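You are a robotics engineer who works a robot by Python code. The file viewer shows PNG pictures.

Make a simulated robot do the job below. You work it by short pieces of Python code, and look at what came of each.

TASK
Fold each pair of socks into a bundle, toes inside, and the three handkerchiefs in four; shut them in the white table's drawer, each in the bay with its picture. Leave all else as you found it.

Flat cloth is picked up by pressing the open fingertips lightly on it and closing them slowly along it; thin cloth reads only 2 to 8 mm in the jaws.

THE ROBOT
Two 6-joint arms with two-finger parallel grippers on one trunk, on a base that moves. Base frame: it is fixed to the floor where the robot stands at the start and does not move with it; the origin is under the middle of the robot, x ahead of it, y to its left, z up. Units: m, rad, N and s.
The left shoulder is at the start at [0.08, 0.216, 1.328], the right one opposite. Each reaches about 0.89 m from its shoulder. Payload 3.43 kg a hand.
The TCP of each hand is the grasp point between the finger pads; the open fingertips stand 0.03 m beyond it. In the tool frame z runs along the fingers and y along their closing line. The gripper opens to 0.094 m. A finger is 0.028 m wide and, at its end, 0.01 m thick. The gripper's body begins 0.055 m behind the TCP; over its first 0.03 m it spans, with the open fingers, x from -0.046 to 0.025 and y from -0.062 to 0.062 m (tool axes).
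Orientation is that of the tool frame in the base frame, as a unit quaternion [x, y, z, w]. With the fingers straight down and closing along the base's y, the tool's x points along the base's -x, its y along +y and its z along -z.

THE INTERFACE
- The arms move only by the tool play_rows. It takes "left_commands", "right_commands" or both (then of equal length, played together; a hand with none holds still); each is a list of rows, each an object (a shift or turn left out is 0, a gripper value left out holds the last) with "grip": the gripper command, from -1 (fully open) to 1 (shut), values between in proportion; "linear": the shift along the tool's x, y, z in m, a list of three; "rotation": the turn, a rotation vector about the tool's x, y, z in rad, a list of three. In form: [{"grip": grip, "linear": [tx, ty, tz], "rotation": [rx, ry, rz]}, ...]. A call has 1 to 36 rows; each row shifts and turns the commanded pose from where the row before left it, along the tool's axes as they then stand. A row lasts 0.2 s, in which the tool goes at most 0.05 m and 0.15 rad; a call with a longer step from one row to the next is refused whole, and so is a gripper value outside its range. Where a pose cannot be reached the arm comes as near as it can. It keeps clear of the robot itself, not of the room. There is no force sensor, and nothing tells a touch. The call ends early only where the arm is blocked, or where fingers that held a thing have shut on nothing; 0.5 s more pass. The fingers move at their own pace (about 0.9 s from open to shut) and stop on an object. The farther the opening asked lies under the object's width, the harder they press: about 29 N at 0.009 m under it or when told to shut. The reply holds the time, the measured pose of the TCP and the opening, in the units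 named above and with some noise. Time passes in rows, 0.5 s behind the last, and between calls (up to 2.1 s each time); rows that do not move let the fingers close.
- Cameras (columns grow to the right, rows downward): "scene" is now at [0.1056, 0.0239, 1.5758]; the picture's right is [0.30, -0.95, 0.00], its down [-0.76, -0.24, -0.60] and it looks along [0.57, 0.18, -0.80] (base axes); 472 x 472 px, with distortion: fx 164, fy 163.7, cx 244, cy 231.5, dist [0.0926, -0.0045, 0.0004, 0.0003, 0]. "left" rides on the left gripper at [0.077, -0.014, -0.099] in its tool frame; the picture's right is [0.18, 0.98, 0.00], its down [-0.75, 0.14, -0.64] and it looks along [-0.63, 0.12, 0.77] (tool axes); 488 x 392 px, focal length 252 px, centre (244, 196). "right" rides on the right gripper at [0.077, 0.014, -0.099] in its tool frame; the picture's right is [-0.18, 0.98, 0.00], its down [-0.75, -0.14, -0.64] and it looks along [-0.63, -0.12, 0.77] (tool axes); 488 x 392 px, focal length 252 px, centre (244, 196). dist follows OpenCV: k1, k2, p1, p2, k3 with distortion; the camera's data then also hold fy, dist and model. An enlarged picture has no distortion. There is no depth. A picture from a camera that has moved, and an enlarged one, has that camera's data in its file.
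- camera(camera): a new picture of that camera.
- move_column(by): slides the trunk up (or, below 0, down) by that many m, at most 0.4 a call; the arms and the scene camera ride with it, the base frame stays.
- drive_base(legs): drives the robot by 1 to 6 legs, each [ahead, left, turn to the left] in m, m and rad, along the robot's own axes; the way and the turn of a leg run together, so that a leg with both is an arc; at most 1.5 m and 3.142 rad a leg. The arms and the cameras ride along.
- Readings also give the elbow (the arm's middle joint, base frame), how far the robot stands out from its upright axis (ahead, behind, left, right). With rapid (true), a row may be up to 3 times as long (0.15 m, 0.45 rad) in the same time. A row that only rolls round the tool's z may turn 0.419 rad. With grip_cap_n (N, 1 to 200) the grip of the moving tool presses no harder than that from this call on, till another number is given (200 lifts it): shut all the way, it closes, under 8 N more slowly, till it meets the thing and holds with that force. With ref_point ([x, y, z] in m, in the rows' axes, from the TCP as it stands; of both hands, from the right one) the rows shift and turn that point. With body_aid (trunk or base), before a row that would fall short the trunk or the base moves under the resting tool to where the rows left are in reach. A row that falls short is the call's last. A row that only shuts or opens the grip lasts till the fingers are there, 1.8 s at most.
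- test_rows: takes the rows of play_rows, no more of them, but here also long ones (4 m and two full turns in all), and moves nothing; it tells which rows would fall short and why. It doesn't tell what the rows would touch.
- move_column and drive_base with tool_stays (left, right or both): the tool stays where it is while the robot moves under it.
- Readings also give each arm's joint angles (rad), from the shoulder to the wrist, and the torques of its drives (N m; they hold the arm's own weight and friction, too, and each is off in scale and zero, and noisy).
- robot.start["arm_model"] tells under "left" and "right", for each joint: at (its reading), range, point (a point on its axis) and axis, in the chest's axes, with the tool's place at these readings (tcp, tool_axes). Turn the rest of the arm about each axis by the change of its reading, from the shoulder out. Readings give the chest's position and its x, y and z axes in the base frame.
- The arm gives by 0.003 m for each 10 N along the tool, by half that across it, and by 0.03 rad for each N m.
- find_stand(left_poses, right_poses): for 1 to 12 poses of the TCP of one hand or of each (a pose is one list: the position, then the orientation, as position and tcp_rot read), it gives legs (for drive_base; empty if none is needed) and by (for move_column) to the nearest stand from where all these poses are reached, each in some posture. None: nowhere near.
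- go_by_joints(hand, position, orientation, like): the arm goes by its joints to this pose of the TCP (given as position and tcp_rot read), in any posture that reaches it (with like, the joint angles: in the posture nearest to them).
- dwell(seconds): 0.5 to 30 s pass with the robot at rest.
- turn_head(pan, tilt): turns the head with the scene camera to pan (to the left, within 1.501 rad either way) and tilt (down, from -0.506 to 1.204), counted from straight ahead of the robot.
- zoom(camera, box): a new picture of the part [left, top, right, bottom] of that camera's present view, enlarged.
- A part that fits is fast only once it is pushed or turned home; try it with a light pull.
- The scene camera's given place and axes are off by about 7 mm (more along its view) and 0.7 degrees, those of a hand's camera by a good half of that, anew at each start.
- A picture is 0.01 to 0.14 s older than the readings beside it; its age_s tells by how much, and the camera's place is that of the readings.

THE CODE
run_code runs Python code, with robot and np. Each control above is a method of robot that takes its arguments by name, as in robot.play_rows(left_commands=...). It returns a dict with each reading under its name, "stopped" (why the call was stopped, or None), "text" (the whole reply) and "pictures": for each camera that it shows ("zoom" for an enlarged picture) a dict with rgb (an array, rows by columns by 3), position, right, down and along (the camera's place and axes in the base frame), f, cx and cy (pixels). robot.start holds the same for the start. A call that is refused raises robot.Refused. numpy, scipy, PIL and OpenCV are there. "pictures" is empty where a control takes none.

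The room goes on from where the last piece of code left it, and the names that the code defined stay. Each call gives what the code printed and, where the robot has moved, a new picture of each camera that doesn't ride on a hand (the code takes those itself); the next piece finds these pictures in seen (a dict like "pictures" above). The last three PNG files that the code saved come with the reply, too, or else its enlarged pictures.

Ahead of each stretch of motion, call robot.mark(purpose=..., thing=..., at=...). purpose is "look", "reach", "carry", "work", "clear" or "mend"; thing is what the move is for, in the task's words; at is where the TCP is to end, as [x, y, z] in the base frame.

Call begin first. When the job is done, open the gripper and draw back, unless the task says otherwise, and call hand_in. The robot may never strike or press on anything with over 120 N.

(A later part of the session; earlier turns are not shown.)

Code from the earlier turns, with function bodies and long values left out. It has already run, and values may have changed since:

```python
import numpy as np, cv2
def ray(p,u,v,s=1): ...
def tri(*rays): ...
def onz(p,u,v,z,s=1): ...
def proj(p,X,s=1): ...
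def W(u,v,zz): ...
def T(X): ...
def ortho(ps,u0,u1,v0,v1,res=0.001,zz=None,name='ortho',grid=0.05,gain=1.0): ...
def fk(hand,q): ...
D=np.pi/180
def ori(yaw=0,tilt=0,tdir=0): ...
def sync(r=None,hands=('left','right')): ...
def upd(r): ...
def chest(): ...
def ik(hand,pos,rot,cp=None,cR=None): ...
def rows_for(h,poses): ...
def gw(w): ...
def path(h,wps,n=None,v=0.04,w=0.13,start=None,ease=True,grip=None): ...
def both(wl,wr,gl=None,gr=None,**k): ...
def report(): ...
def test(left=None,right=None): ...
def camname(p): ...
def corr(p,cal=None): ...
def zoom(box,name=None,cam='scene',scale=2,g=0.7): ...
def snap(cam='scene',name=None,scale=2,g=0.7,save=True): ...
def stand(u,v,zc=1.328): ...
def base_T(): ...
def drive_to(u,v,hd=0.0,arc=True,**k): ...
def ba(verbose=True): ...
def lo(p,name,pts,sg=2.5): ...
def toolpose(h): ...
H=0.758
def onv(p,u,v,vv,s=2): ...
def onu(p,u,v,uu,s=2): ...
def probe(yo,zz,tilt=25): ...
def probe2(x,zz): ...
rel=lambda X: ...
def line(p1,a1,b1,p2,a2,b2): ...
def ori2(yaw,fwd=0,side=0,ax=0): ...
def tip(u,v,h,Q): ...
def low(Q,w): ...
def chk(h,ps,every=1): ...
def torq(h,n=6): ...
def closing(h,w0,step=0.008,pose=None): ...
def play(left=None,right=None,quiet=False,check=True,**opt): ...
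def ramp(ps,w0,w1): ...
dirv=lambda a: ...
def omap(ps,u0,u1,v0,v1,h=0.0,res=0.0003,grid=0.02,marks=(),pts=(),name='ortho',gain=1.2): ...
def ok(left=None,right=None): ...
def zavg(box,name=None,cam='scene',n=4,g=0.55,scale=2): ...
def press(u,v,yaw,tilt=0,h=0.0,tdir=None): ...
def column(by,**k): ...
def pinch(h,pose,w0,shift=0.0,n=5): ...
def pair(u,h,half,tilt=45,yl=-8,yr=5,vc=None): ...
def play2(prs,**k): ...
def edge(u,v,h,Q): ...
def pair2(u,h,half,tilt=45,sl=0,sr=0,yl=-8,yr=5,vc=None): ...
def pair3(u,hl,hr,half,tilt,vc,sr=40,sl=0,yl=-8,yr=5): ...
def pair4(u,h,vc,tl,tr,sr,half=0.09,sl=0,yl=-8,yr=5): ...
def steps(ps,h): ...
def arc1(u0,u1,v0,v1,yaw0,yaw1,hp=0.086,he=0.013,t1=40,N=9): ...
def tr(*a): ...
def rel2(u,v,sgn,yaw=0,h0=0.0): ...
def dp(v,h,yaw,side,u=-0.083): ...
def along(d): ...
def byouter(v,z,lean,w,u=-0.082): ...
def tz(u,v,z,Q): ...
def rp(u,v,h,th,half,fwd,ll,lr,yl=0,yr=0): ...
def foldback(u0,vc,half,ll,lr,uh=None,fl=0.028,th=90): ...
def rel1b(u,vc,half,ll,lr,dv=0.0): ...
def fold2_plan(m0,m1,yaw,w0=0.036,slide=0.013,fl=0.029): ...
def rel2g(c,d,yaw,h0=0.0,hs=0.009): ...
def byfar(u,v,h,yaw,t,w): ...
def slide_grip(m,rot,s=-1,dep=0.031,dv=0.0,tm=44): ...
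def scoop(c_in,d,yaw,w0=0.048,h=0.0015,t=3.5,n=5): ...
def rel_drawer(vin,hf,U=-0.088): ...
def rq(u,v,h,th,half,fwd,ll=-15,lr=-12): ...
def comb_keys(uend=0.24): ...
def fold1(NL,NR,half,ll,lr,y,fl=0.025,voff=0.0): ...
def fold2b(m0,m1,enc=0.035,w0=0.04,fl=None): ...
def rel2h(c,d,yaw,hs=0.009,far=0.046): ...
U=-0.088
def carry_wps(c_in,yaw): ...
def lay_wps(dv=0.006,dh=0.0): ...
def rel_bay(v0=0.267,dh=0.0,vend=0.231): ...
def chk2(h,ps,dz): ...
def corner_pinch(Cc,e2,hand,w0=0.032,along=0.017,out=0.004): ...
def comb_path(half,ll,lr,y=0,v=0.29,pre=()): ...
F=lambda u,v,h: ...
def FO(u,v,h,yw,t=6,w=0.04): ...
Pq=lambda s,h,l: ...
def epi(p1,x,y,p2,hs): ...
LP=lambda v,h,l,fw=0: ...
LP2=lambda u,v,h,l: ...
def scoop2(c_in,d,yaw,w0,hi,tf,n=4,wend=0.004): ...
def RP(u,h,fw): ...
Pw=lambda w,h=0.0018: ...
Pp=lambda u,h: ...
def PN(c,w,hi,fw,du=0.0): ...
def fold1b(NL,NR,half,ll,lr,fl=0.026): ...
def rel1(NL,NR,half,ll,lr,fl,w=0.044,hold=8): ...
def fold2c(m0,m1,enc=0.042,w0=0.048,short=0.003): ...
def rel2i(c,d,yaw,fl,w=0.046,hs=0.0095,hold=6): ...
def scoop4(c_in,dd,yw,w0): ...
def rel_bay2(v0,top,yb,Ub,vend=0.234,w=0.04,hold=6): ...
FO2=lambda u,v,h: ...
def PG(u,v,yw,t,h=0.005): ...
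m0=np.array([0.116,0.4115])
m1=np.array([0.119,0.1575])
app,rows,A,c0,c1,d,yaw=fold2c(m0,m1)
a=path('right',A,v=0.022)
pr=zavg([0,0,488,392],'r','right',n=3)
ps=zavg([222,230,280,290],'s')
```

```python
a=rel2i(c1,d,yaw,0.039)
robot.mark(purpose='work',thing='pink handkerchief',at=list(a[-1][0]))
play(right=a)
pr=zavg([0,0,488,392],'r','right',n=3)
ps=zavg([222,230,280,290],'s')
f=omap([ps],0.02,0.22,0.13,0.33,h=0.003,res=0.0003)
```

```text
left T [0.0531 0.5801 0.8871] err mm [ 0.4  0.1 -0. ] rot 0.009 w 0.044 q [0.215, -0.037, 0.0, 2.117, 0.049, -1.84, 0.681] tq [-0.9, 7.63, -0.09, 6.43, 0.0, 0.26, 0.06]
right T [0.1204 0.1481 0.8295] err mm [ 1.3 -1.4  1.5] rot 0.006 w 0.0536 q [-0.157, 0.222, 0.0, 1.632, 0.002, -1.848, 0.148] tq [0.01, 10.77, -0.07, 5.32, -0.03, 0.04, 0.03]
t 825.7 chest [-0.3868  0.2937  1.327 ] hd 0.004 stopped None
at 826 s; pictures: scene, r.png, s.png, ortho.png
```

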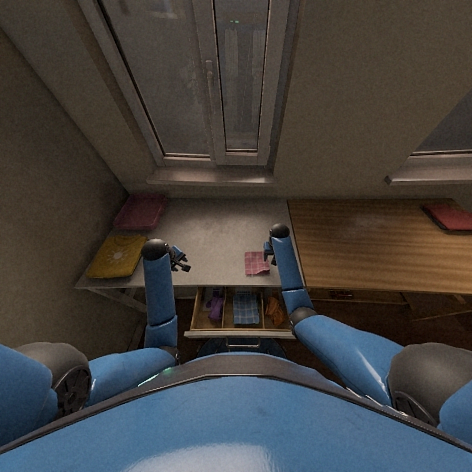

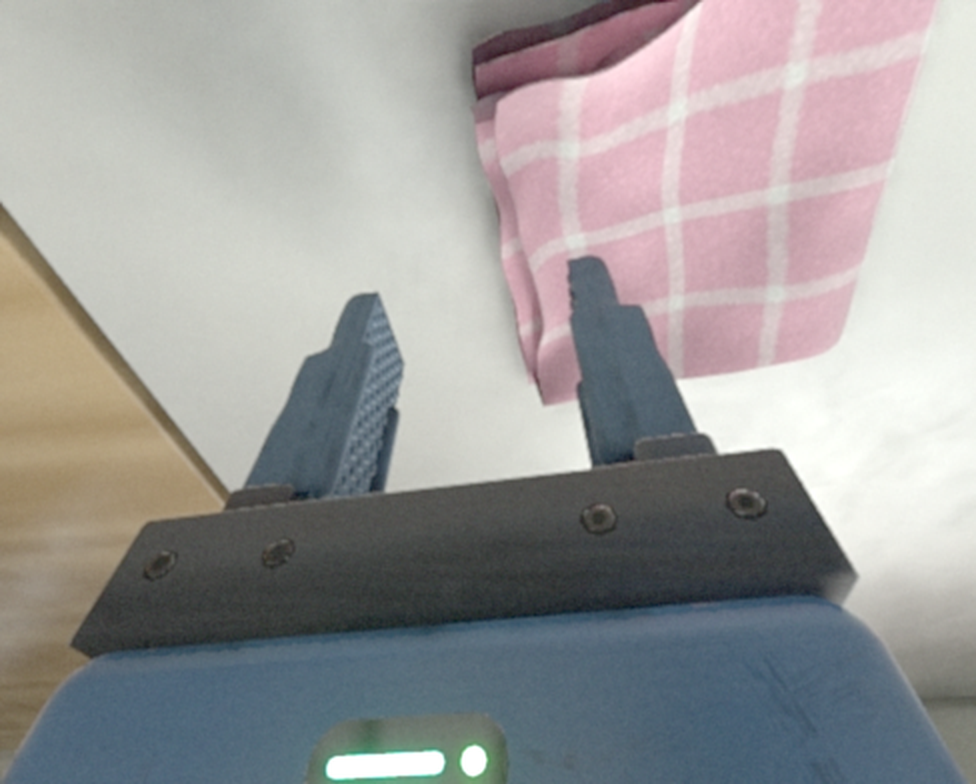

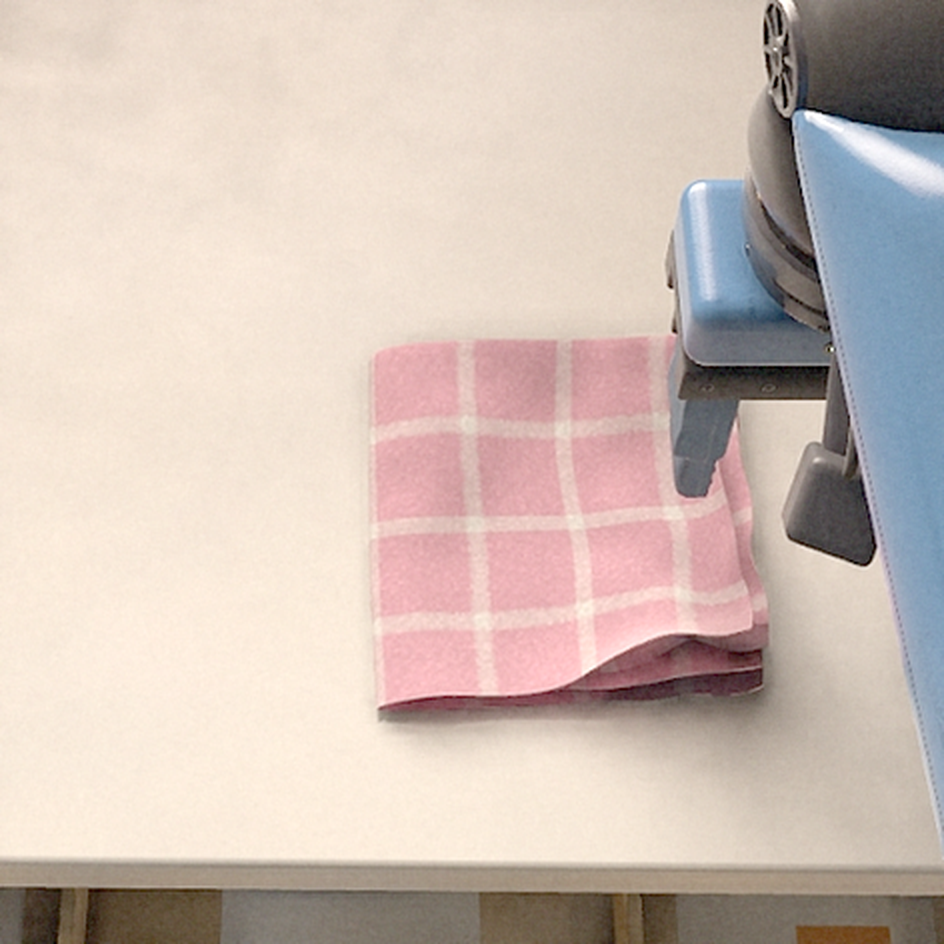

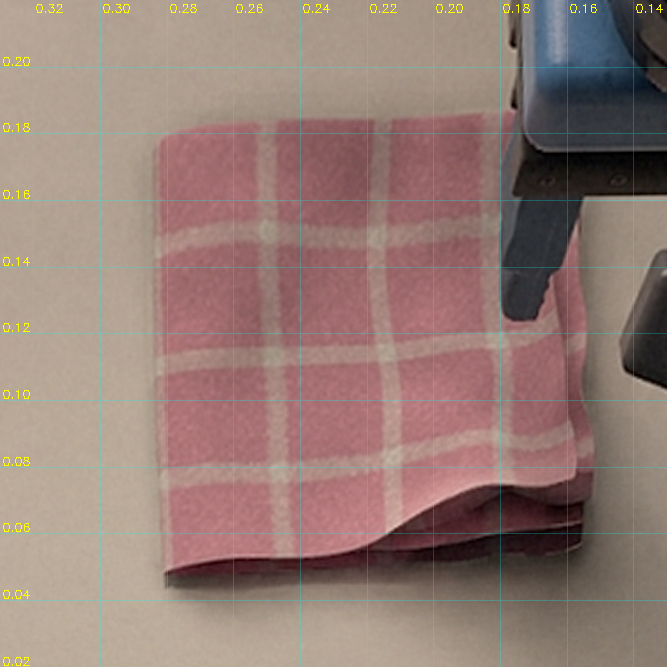

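```python
pz=zavg([252,260,274,282],'s2')
prz=zavg([200,0,400,220],'r2','right',n=3)
print(tr((pr,497,103),(ps,752,630)),tr((pr,571,150),(ps,685,598)),tr((pr,576,243),(ps,675,513)),tr((pr,678,111),(ps,586,607)),tr((pr,672,213),(ps,576,521)),tr((pr,473,50),(ps,764,688)))
f=omap([pr],0.02,0.22,0.12,0.32,h=0.002,res=0.0003)
```

```text
(array([0.068, 0.161, 0.78 ]), 0.0003) (array([0.086, 0.18 , 0.767]), 0.0012) (array([0.116, 0.181, 0.766]), 0.0005) (array([0.082, 0.212, 0.766]), 0.0) (array([0.114, 0.214, 0.762]), 0.0003) (array([0.058, 0.156, 0.758]), 0.0008)
at 826 s; pictures: s2.png, r2.png, ortho.png
```

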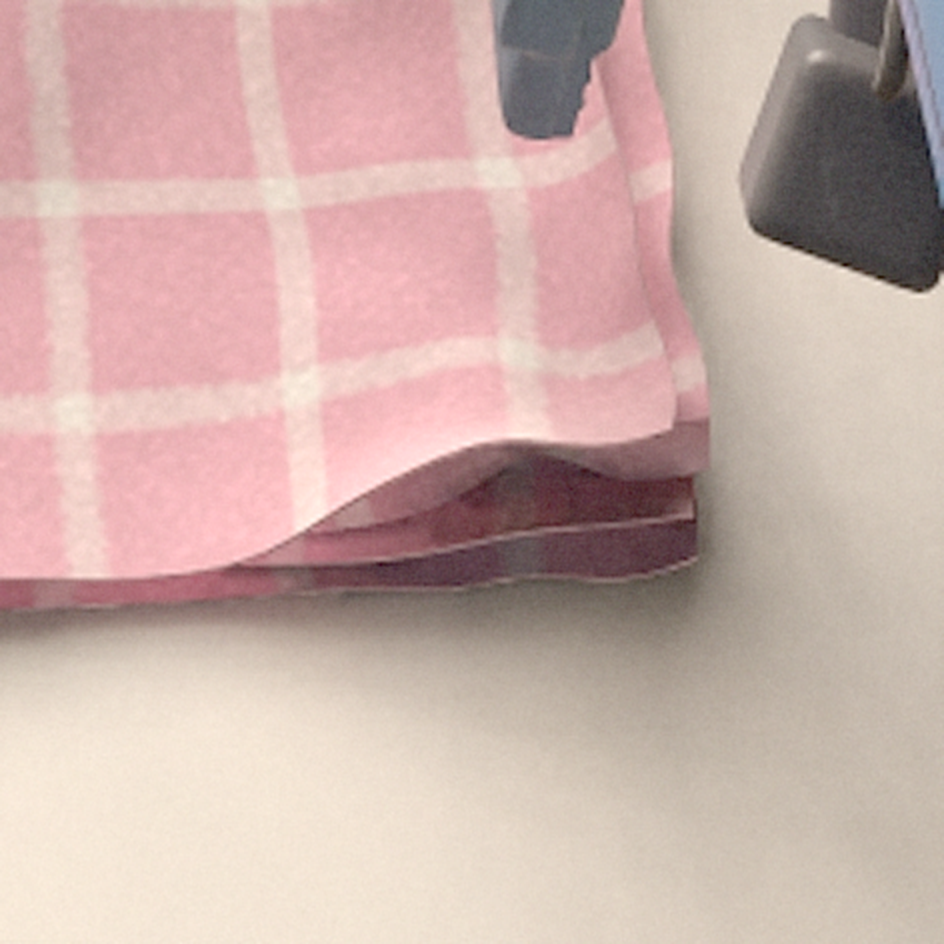

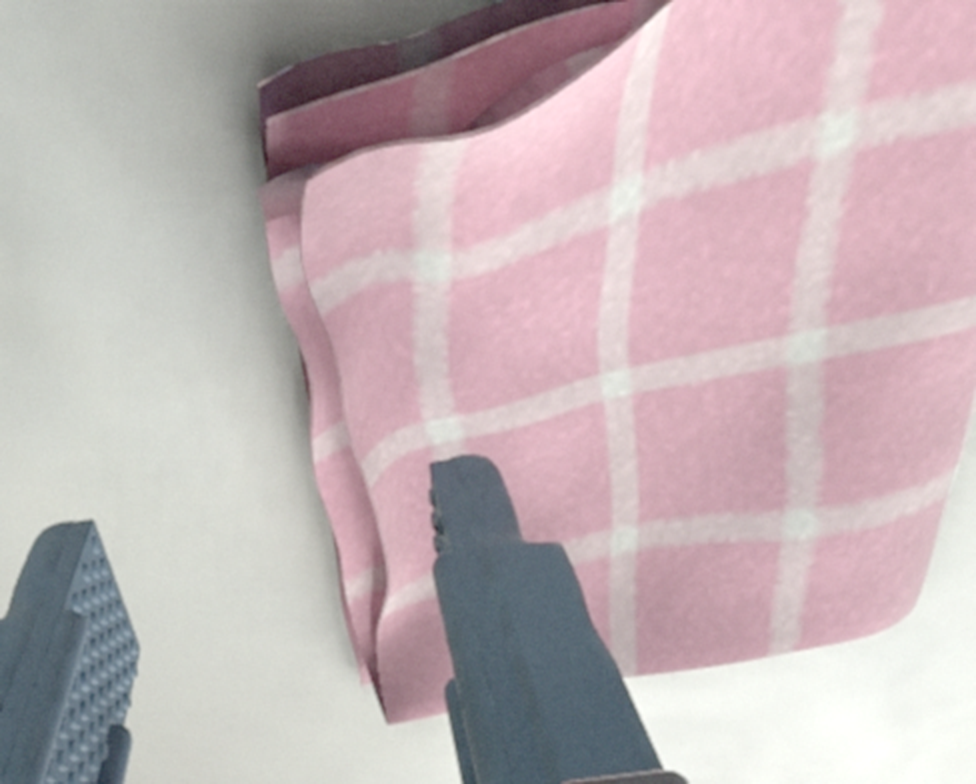

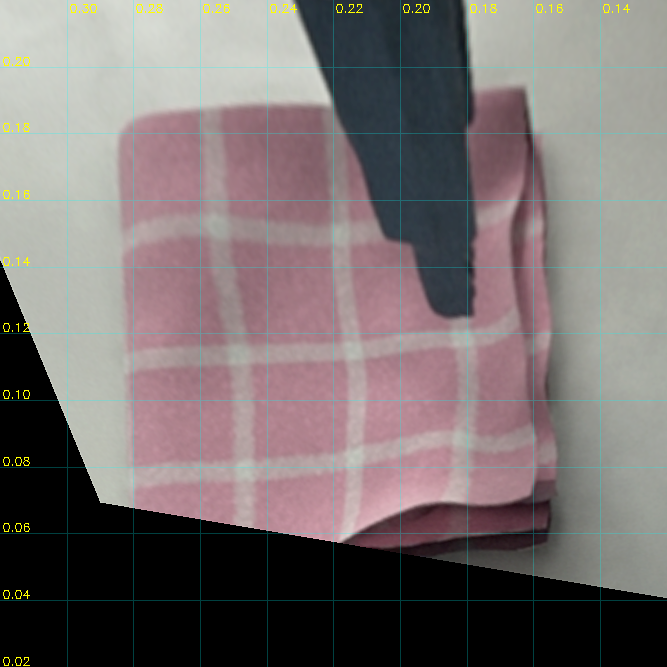

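```python
c_in=np.array([0.1165,0.2045]); yw=0.5; dd=np.array([-np.sin(yw*D),np.cos(yw*D)])
app,rows,P=scoop4(c_in,dd,yw,0.0545)
a=path('right',app,v=0.02)
robot.mark(purpose='reach',thing='pink handkerchief',at=list(rows[-1][0]))
print(ok(None,a+rows))
play(right=a+rows)
pr=zavg([0,0,488,392],'r','right',n=3)
ps=zavg([222,230,280,290],'s')
```

```text
(True, 'every row is in reach')
left T [0.053  0.5801 0.8871] err mm [ 0.3  0.1 -0. ] rot 0.009 w 0.044 q [0.215, -0.037, 0.0, 2.117, 0.049, -1.84, 0.681] tq [-0.83, 7.6, -0.05, 6.4, 0.0, 0.24, 0.06]
right T [0.1187 0.1956 0.7918] err mm [ 2.2 -1.1  1.6] rot 0.006 w 0.0094 q [-0.202, 0.218, 0.0, 1.511, 0.136, -1.7, 0.218] tq [-0.43, 10.28, -0.14, 4.97, 0.18, 0.18, 0.06]
t 829.3 chest [-0.387   0.2938  1.327 ] hd 0.004 stopped None
at 829 s; pictures: scene, r.png, s.png
```

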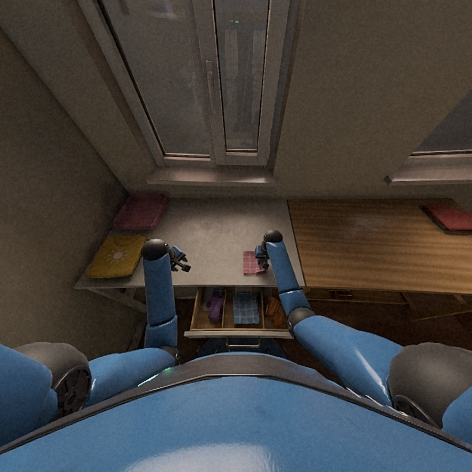

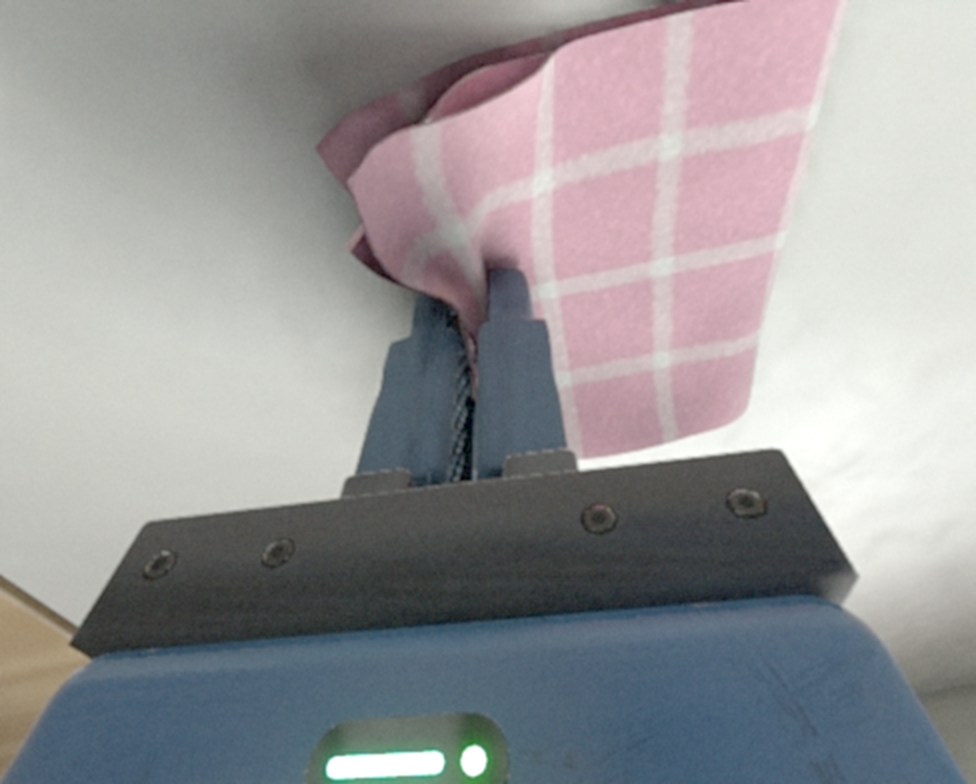

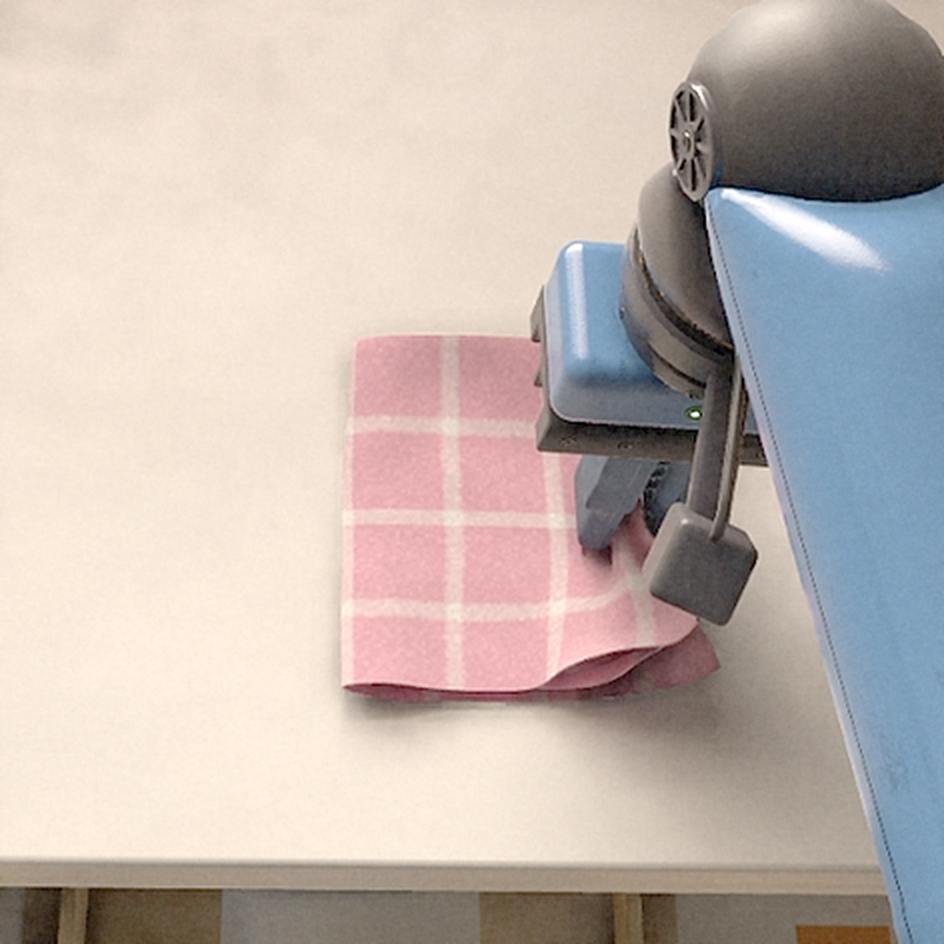

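```python
tg=tip(0.1155,0.212,0.04,ori(yw,12,90+yw))
robot.mark(purpose='carry',thing='pink handkerchief',at=list(dp(0.265,-0.078,5,20,-0.087)[0]))
play(right=path('right',[tg],v=0.014))
pr=zavg([0,0,488,392],'r','right',n=3)
ps=zavg([222,230,280,290],'s')
```

```text
left T [0.053  0.5801 0.8872] err mm [0.3 0.1 0.1] rot 0.009 w 0.044 q [0.215, -0.037, 0.0, 2.117, 0.049, -1.84, 0.681] tq [-0.85, 7.51, -0.07, 6.48, 0.0, 0.24, 0.07]
right T [0.1175 0.2038 0.8289] err mm [ 1.9 -2.   1.6] rot 0.005 w 0.0092 q [-0.19, 0.22, 0.0, 1.62, 0.208, -1.789, 0.236] tq [-0.25, 10.47, -0.03, 5.24, 0.23, 0.2, 0.04]
t 830.6 chest [-0.387   0.2938  1.327 ] hd 0.004 stopped None
at 831 s; pictures: scene, r.png, s.png
```

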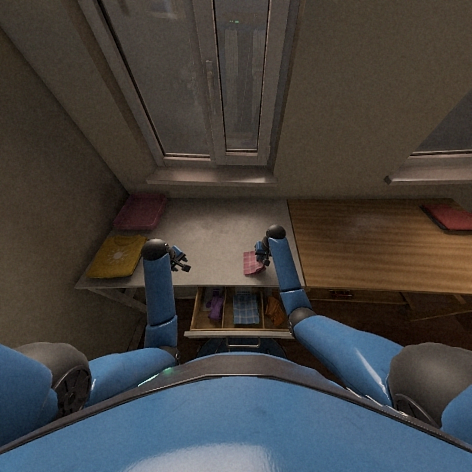

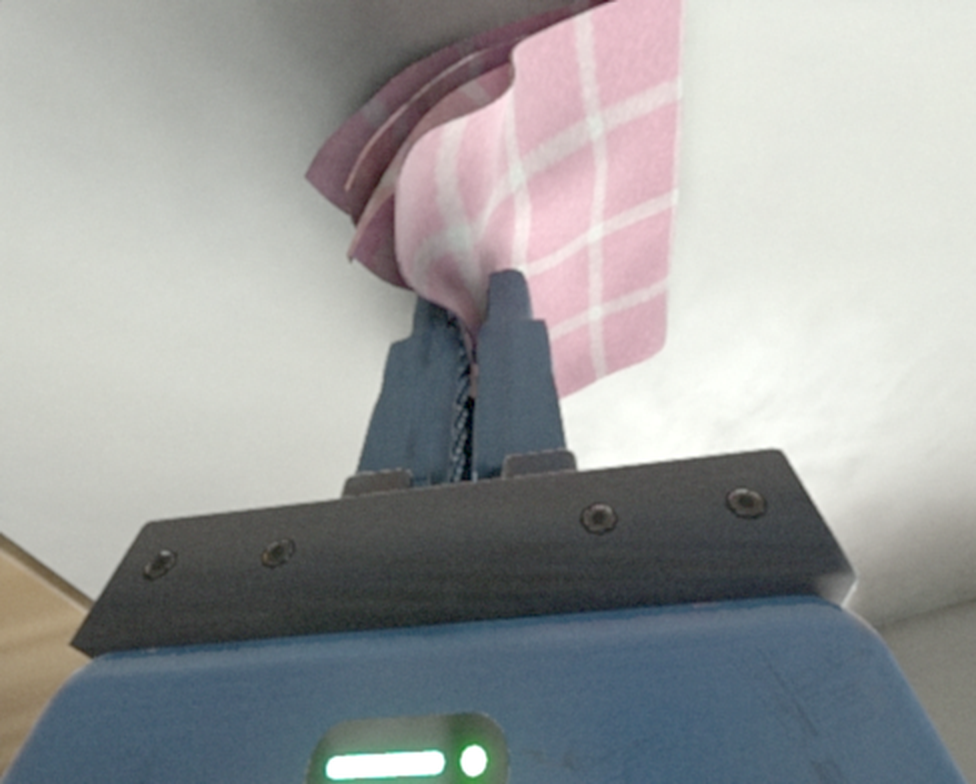

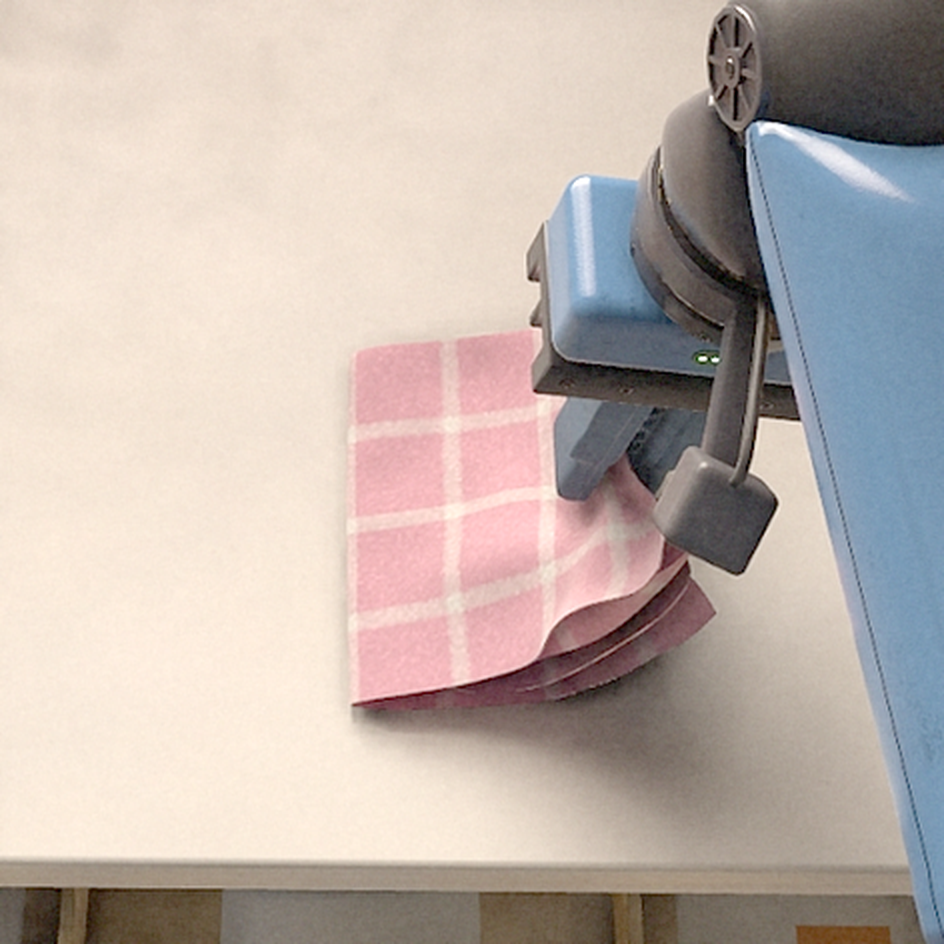

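```python
a=path('right',[dp(0.25,0.085,yw,17,0.10),dp(0.275,0.10,1,22,0.02),dp(0.305,0.09,1.5,26,-0.066),dp(0.334,0.032,2,28,U)],v=0.026)
print(len(a),ok(None,a))
play(right=a)
pr=zavg([0,0,488,392],'r','right',n=3)
ps=zavg([215,275,270,330],'s')
```

```text
13 (True, 'every row is in reach')
left T [0.0531 0.5802 0.8871] err mm [ 0.3  0.2 -0. ] rot 0.009 w 0.044 q [0.215, -0.037, 0.0, 2.117, 0.049, -1.84, 0.681] tq [-0.8, 7.58, -0.12, 6.37, 0.04, 0.25, 0.05]
right T [-0.0858  0.3192  0.817 ] err mm [ 1.7 -0.8  0.5] rot 0.009 w 0.009 q [-0.574, -0.246, 0.0, 2.033, 0.407, -1.52, 0.581] tq [0.29, 3.52, -0.03, 5.61, 0.63, 0.45, 0.02]
t 833.7 chest [-0.3869  0.2938  1.3271] hd 0.004 stopped None
at 834 s; pictures: scene, r.png, s.png
```

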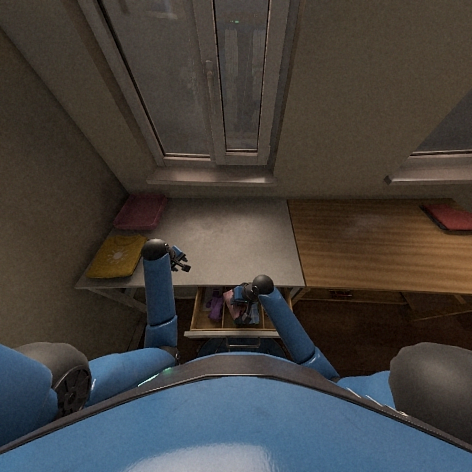

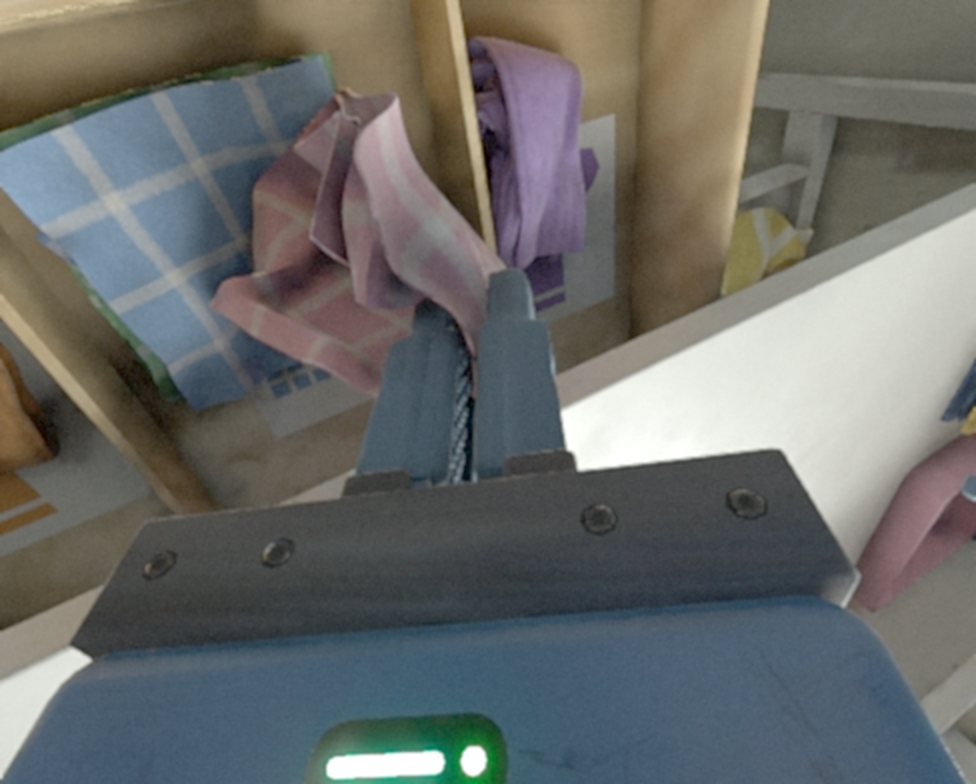

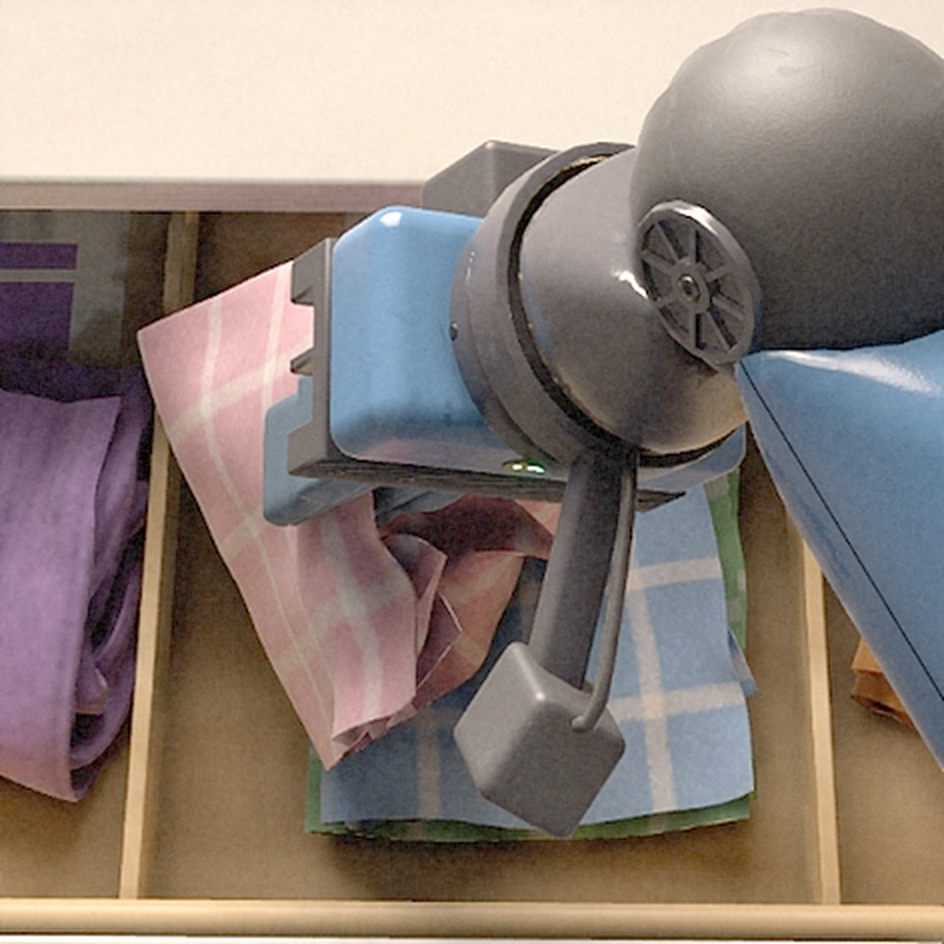

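```python
prz=zavg([90,20,290,220],'r2','right',n=4)
pz=zavg([220,285,256,321],'s2')
print(tr((pr,345,92),(ps,332,768)))
```

```text
(array([-0.143,  0.329,  0.716]), 0.0011)
at 834 s; pictures: r2.png, s2.png
```

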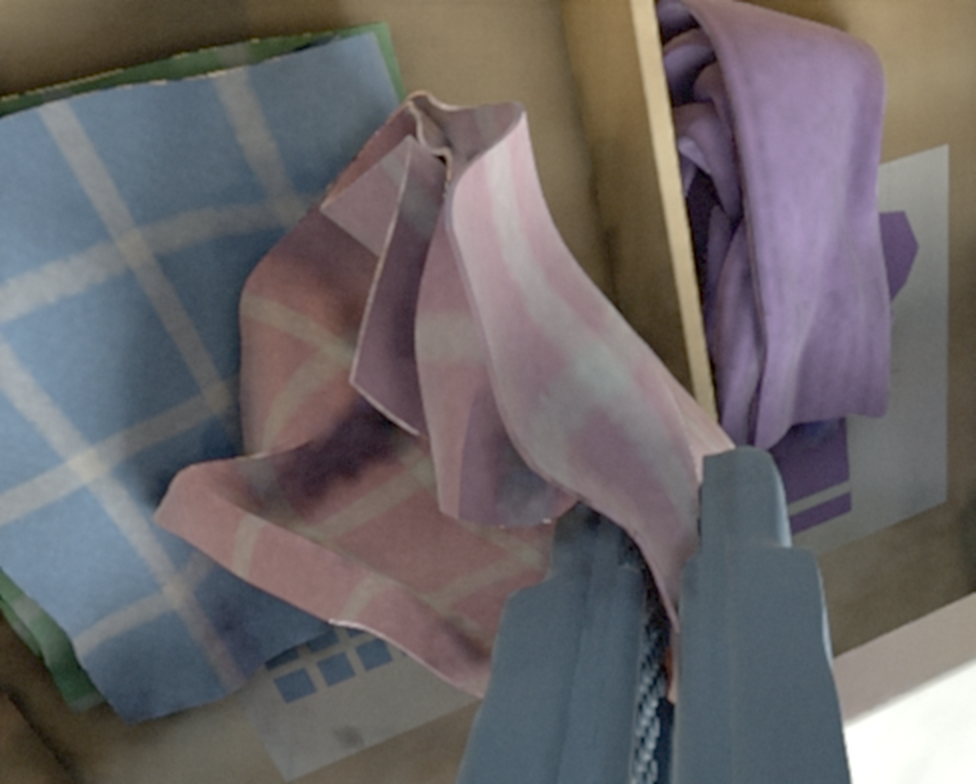

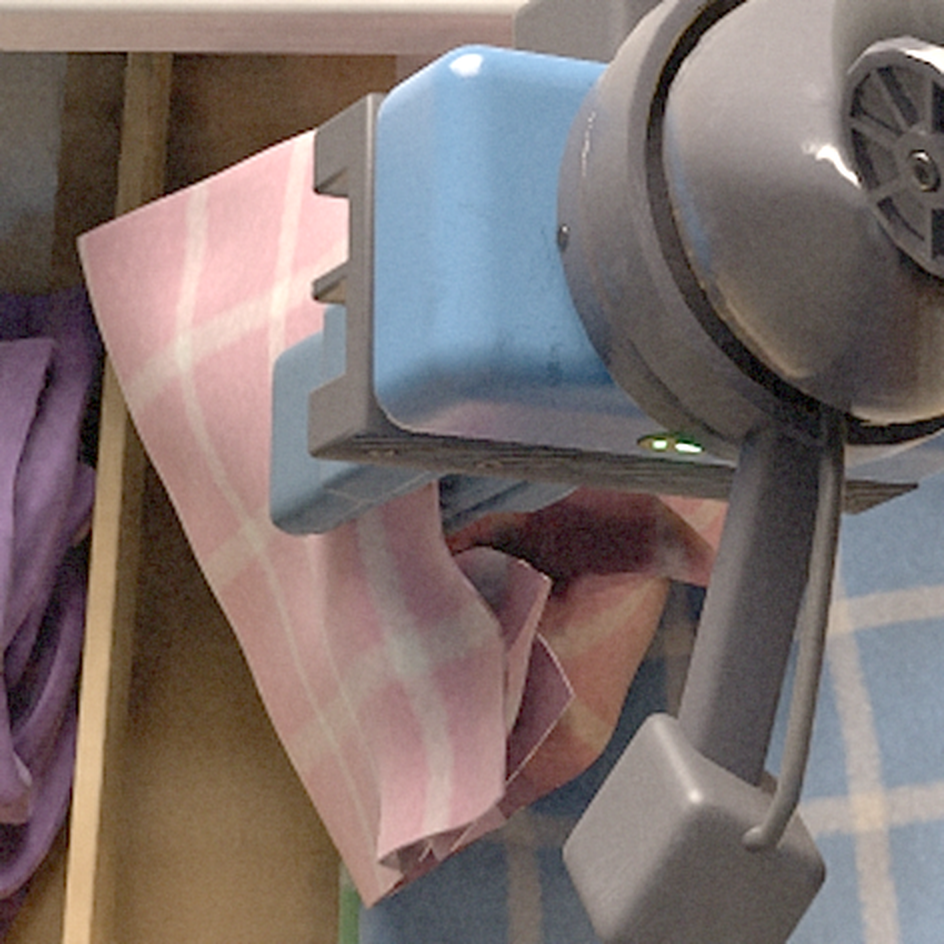

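```python
print('near-left fold end',tr((prz,420,95),(pz,370,905)))
print('kink',tr((prz,255,456),(pz,668,580)))
print('bulge',tr((prz,246,292),(pz,608,750)))
print('layer2 corner',tr((prz,351,382),(pz,574,700)))
print('layer3 corner',tr((prz,443,512),(pz,550,580)))
print('top bend',tr((prz,524,105),(pz,380,862)))
# ray of the bottom corner
o,dv=ray(prz,157,518,2)
for z in (0.76,0.74,0.72,0.70,0.68):
    X=o+dv*(z-o[2])/dv[2]; print(z,T(X).round(3))
o,dv=ray(pz,80,240,2)
for z in (0.76,0.75,0.74,0.73,0.72):
    X=o+dv*(z-o[2])/dv[2]; print('far-left',z,T(X).round(3))
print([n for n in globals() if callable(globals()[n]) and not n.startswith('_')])
```

```text
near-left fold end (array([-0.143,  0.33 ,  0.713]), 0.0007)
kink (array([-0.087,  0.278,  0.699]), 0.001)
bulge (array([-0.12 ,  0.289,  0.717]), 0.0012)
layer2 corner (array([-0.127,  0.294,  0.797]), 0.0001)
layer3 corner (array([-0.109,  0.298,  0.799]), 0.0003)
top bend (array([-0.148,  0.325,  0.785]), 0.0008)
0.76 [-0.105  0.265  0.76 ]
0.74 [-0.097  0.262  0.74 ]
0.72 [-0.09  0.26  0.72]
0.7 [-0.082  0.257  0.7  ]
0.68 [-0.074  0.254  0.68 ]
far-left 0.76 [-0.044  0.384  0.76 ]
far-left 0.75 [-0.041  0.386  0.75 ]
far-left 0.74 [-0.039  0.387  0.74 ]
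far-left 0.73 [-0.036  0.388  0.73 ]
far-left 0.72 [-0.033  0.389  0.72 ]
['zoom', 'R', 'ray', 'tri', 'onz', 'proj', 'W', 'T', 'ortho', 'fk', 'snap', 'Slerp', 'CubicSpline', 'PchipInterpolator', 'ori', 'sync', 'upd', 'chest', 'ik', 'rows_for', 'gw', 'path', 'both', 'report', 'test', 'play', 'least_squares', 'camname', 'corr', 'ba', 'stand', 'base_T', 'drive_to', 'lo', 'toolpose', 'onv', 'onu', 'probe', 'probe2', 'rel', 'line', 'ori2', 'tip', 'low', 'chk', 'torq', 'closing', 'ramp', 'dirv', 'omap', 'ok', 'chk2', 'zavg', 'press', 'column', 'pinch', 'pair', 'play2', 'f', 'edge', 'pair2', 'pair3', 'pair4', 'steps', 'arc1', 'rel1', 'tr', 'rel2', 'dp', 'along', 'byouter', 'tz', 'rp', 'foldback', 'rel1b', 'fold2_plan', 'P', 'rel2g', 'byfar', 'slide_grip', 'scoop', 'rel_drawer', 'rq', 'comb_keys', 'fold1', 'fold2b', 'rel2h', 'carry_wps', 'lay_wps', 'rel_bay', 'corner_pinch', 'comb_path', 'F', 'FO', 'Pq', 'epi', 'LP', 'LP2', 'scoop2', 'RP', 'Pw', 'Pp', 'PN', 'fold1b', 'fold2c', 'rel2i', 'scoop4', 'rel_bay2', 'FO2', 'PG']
at 834 s; pictures: none, as the robot has not moved
```

```python
print('apex',tr((prz,735,452),(pz,80,240)))
wA=[dp(0.305,0.028,-12,28,-0.093),dp(0.283,0.012,-22,28,-0.098)]
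wB=[dp(0.286,-0.003,-23,28,-0.098),dp(0.303,-0.013,-23,28,-0.098),dp(0.325,-0.018,-22,28,-0.097)]
a=path('right',wA+wB,v=0.014); print(len(a),ok(None,a)); chk('right',a,3)
for x in (wA[-1],wB[-1]):
    p,Q=x
    print('cam',T(p+Q.apply([0.077,0.014,-0.099])).round(3),'body',[T(p+Q.apply([xx,yy,-0.055])).round(3) for xx in (-0.046,0.025) for yy in (-0.062,0.062)])
```

```text
apex (array([-0.024,  0.399,  0.666]), 0.0079)
10 (True, 'every row is in reach')
0 [-0.089  0.313  0.816] [-0.57 -0.27  2.05 -0.4  -1.5  -0.62] 0.417 el [-0.36  0.04  0.97]
3 [-0.101  0.277  0.806] [-0.54 -0.42  2.12 -0.33 -1.34 -0.83] 0.398 el [-0.4   0.02  0.98]
6 [-0.104  0.28   0.775] [-0.6  -0.43  2.04 -0.27 -1.2  -0.96] 0.421 el [-0.4   0.01  0.98]
9 [-0.102  0.312  0.766] [-0.71 -0.37  1.97 -0.24 -1.17 -1.05] 0.439 el [-0.38  0.02  0.98]
cam [-0.187  0.267  0.89 ] body [array([-0.091,  0.178,  0.816]), array([-0.05 ,  0.28 ,  0.874]), array([-0.157,  0.205,  0.816]), array([-0.116,  0.306,  0.874])]
cam [-0.186  0.309  0.86 ] body [array([-0.09 ,  0.22 ,  0.786]), array([-0.049,  0.322,  0.844]), array([-0.156,  0.247,  0.786]), array([-0.115,  0.348,  0.844])]
at 834 s; pictures: scene
```

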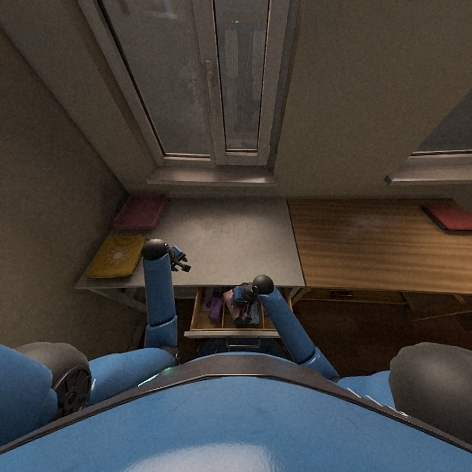

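```python
robot.mark(purpose='mend',thing='pink handkerchief',at=list(wB[-1][0]))
play(right=path('right',wA+wB[:1],v=0.014))
pr=zavg([0,0,488,392],'r','right',n=3)
ps=zavg([222,280,272,330],'s')
```

```text
left T [0.0532 0.5802 0.8871] err mm [ 0.4  0.2 -0. ] rot 0.009 w 0.044 q [0.215, -0.037, 0.0, 2.117, 0.049, -1.84, 0.681] tq [-0.84, 7.62, -0.14, 6.34, 0.01, 0.25, 0.06]
right T [-0.1012  0.2713  0.7822] err mm [ 2.3 -1.8  0.7] rot 0.004 w 0.0092 q [-0.555, -0.445, 0.0, 2.066, 0.288, -1.222, 0.913] tq [0.24, -0.22, -0.28, 6.04, 0.38, 0.59, 0.0]
t 835.6 chest [-0.3869  0.2938  1.3271] hd 0.004 stopped None
at 836 s; pictures: scene, r.png, s.png
```

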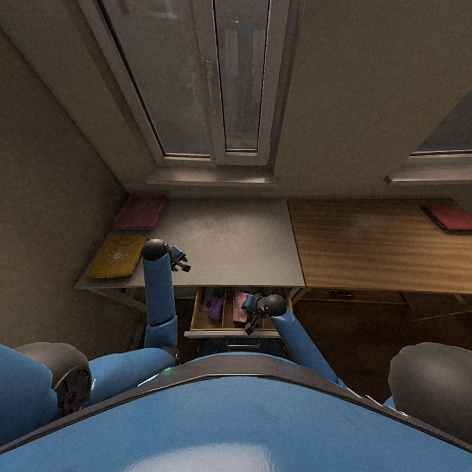

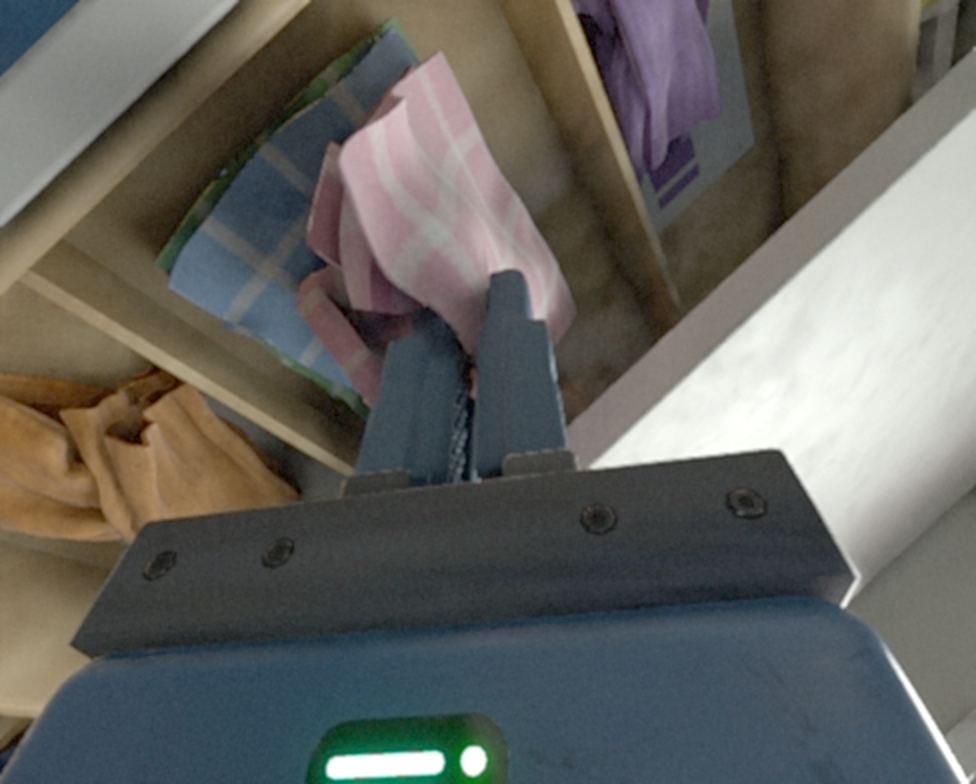

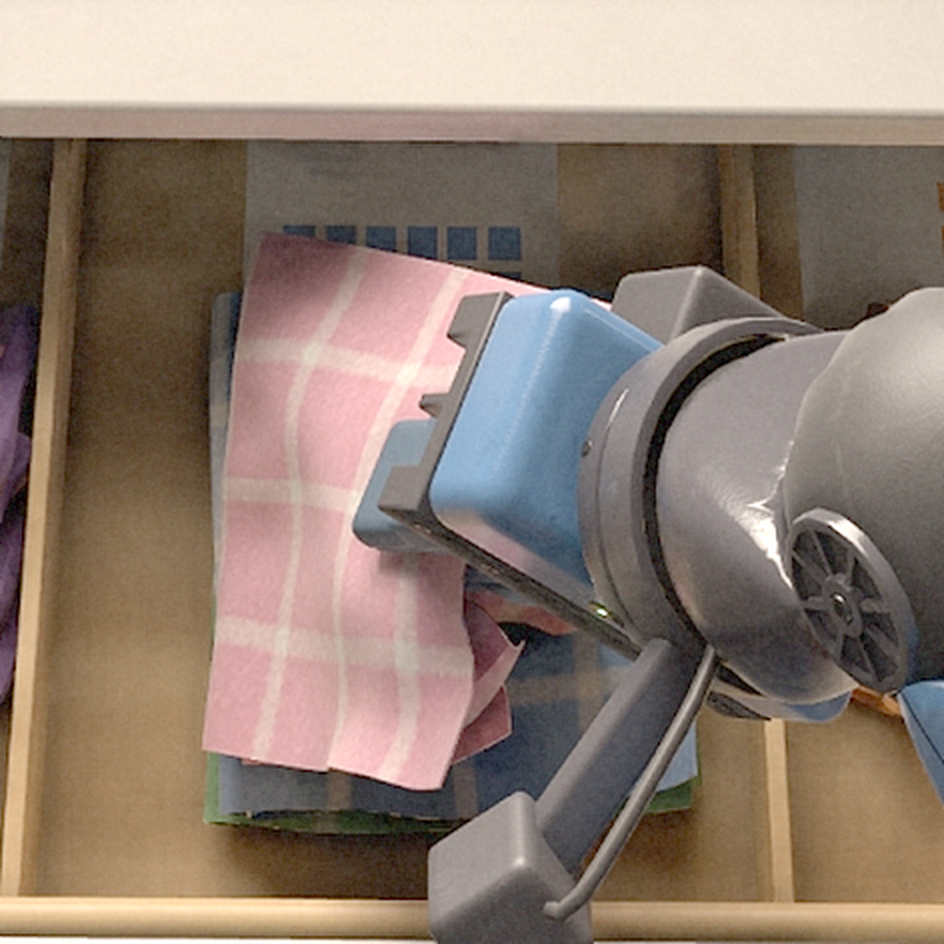

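```python
prz=zavg([120,10,330,220],'r2','right',n=5)
pz=zavg([238,302,262,326],'s2')
print('near-left',tr((pr,441,52),(ps,204,747)))
print('apex',tr((pr,576,316),(ps,262,233)))
for nm,(x,y) in dict(corner=(297,296),k=(310,275),e=(372,400)).items():
    o,dv=ray(pr,x,y,2); print(nm,[T(o+dv*(z-o[2])/dv[2]).round(3) for z in (0.70,0.68,0.665)])
for nm,(x,y) in dict(a=(560,632),b=(520,622),c=(572,630)).items():
    o,dv=ray(ps,x,y,2); print(nm,[T(o+dv*(z-o[2])/dv[2]).round(3) for z in (0.70,0.68,0.665)])
```

```text
near-left (array([-0.139,  0.337,  0.689]), 0.0006)
apex (array([-0.016,  0.326,  0.7  ]), 0.0004)
corner [array([-0.116,  0.244,  0.7  ]), array([-0.108,  0.24 ,  0.68 ]), array([-0.102,  0.238,  0.665])]
k [array([-0.118,  0.252,  0.7  ]), array([-0.111,  0.25 ,  0.68 ]), array([-0.105,  0.248,  0.665])]
e [array([-0.062,  0.231,  0.7  ]), array([-0.048,  0.226,  0.68 ]), array([-0.038,  0.223,  0.665])]
a [array([-0.114,  0.248,  0.7  ]), array([-0.111,  0.247,  0.68 ]), array([-0.108,  0.246,  0.665])]
b [array([-0.112,  0.258,  0.7  ]), array([-0.109,  0.257,  0.68 ]), array([-0.106,  0.256,  0.665])]
c [array([-0.114,  0.245,  0.7  ]), array([-0.11 ,  0.244,  0.68 ]), array([-0.108,  0.243,  0.665])]
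at 836 s; pictures: r2.png, s2.png
```

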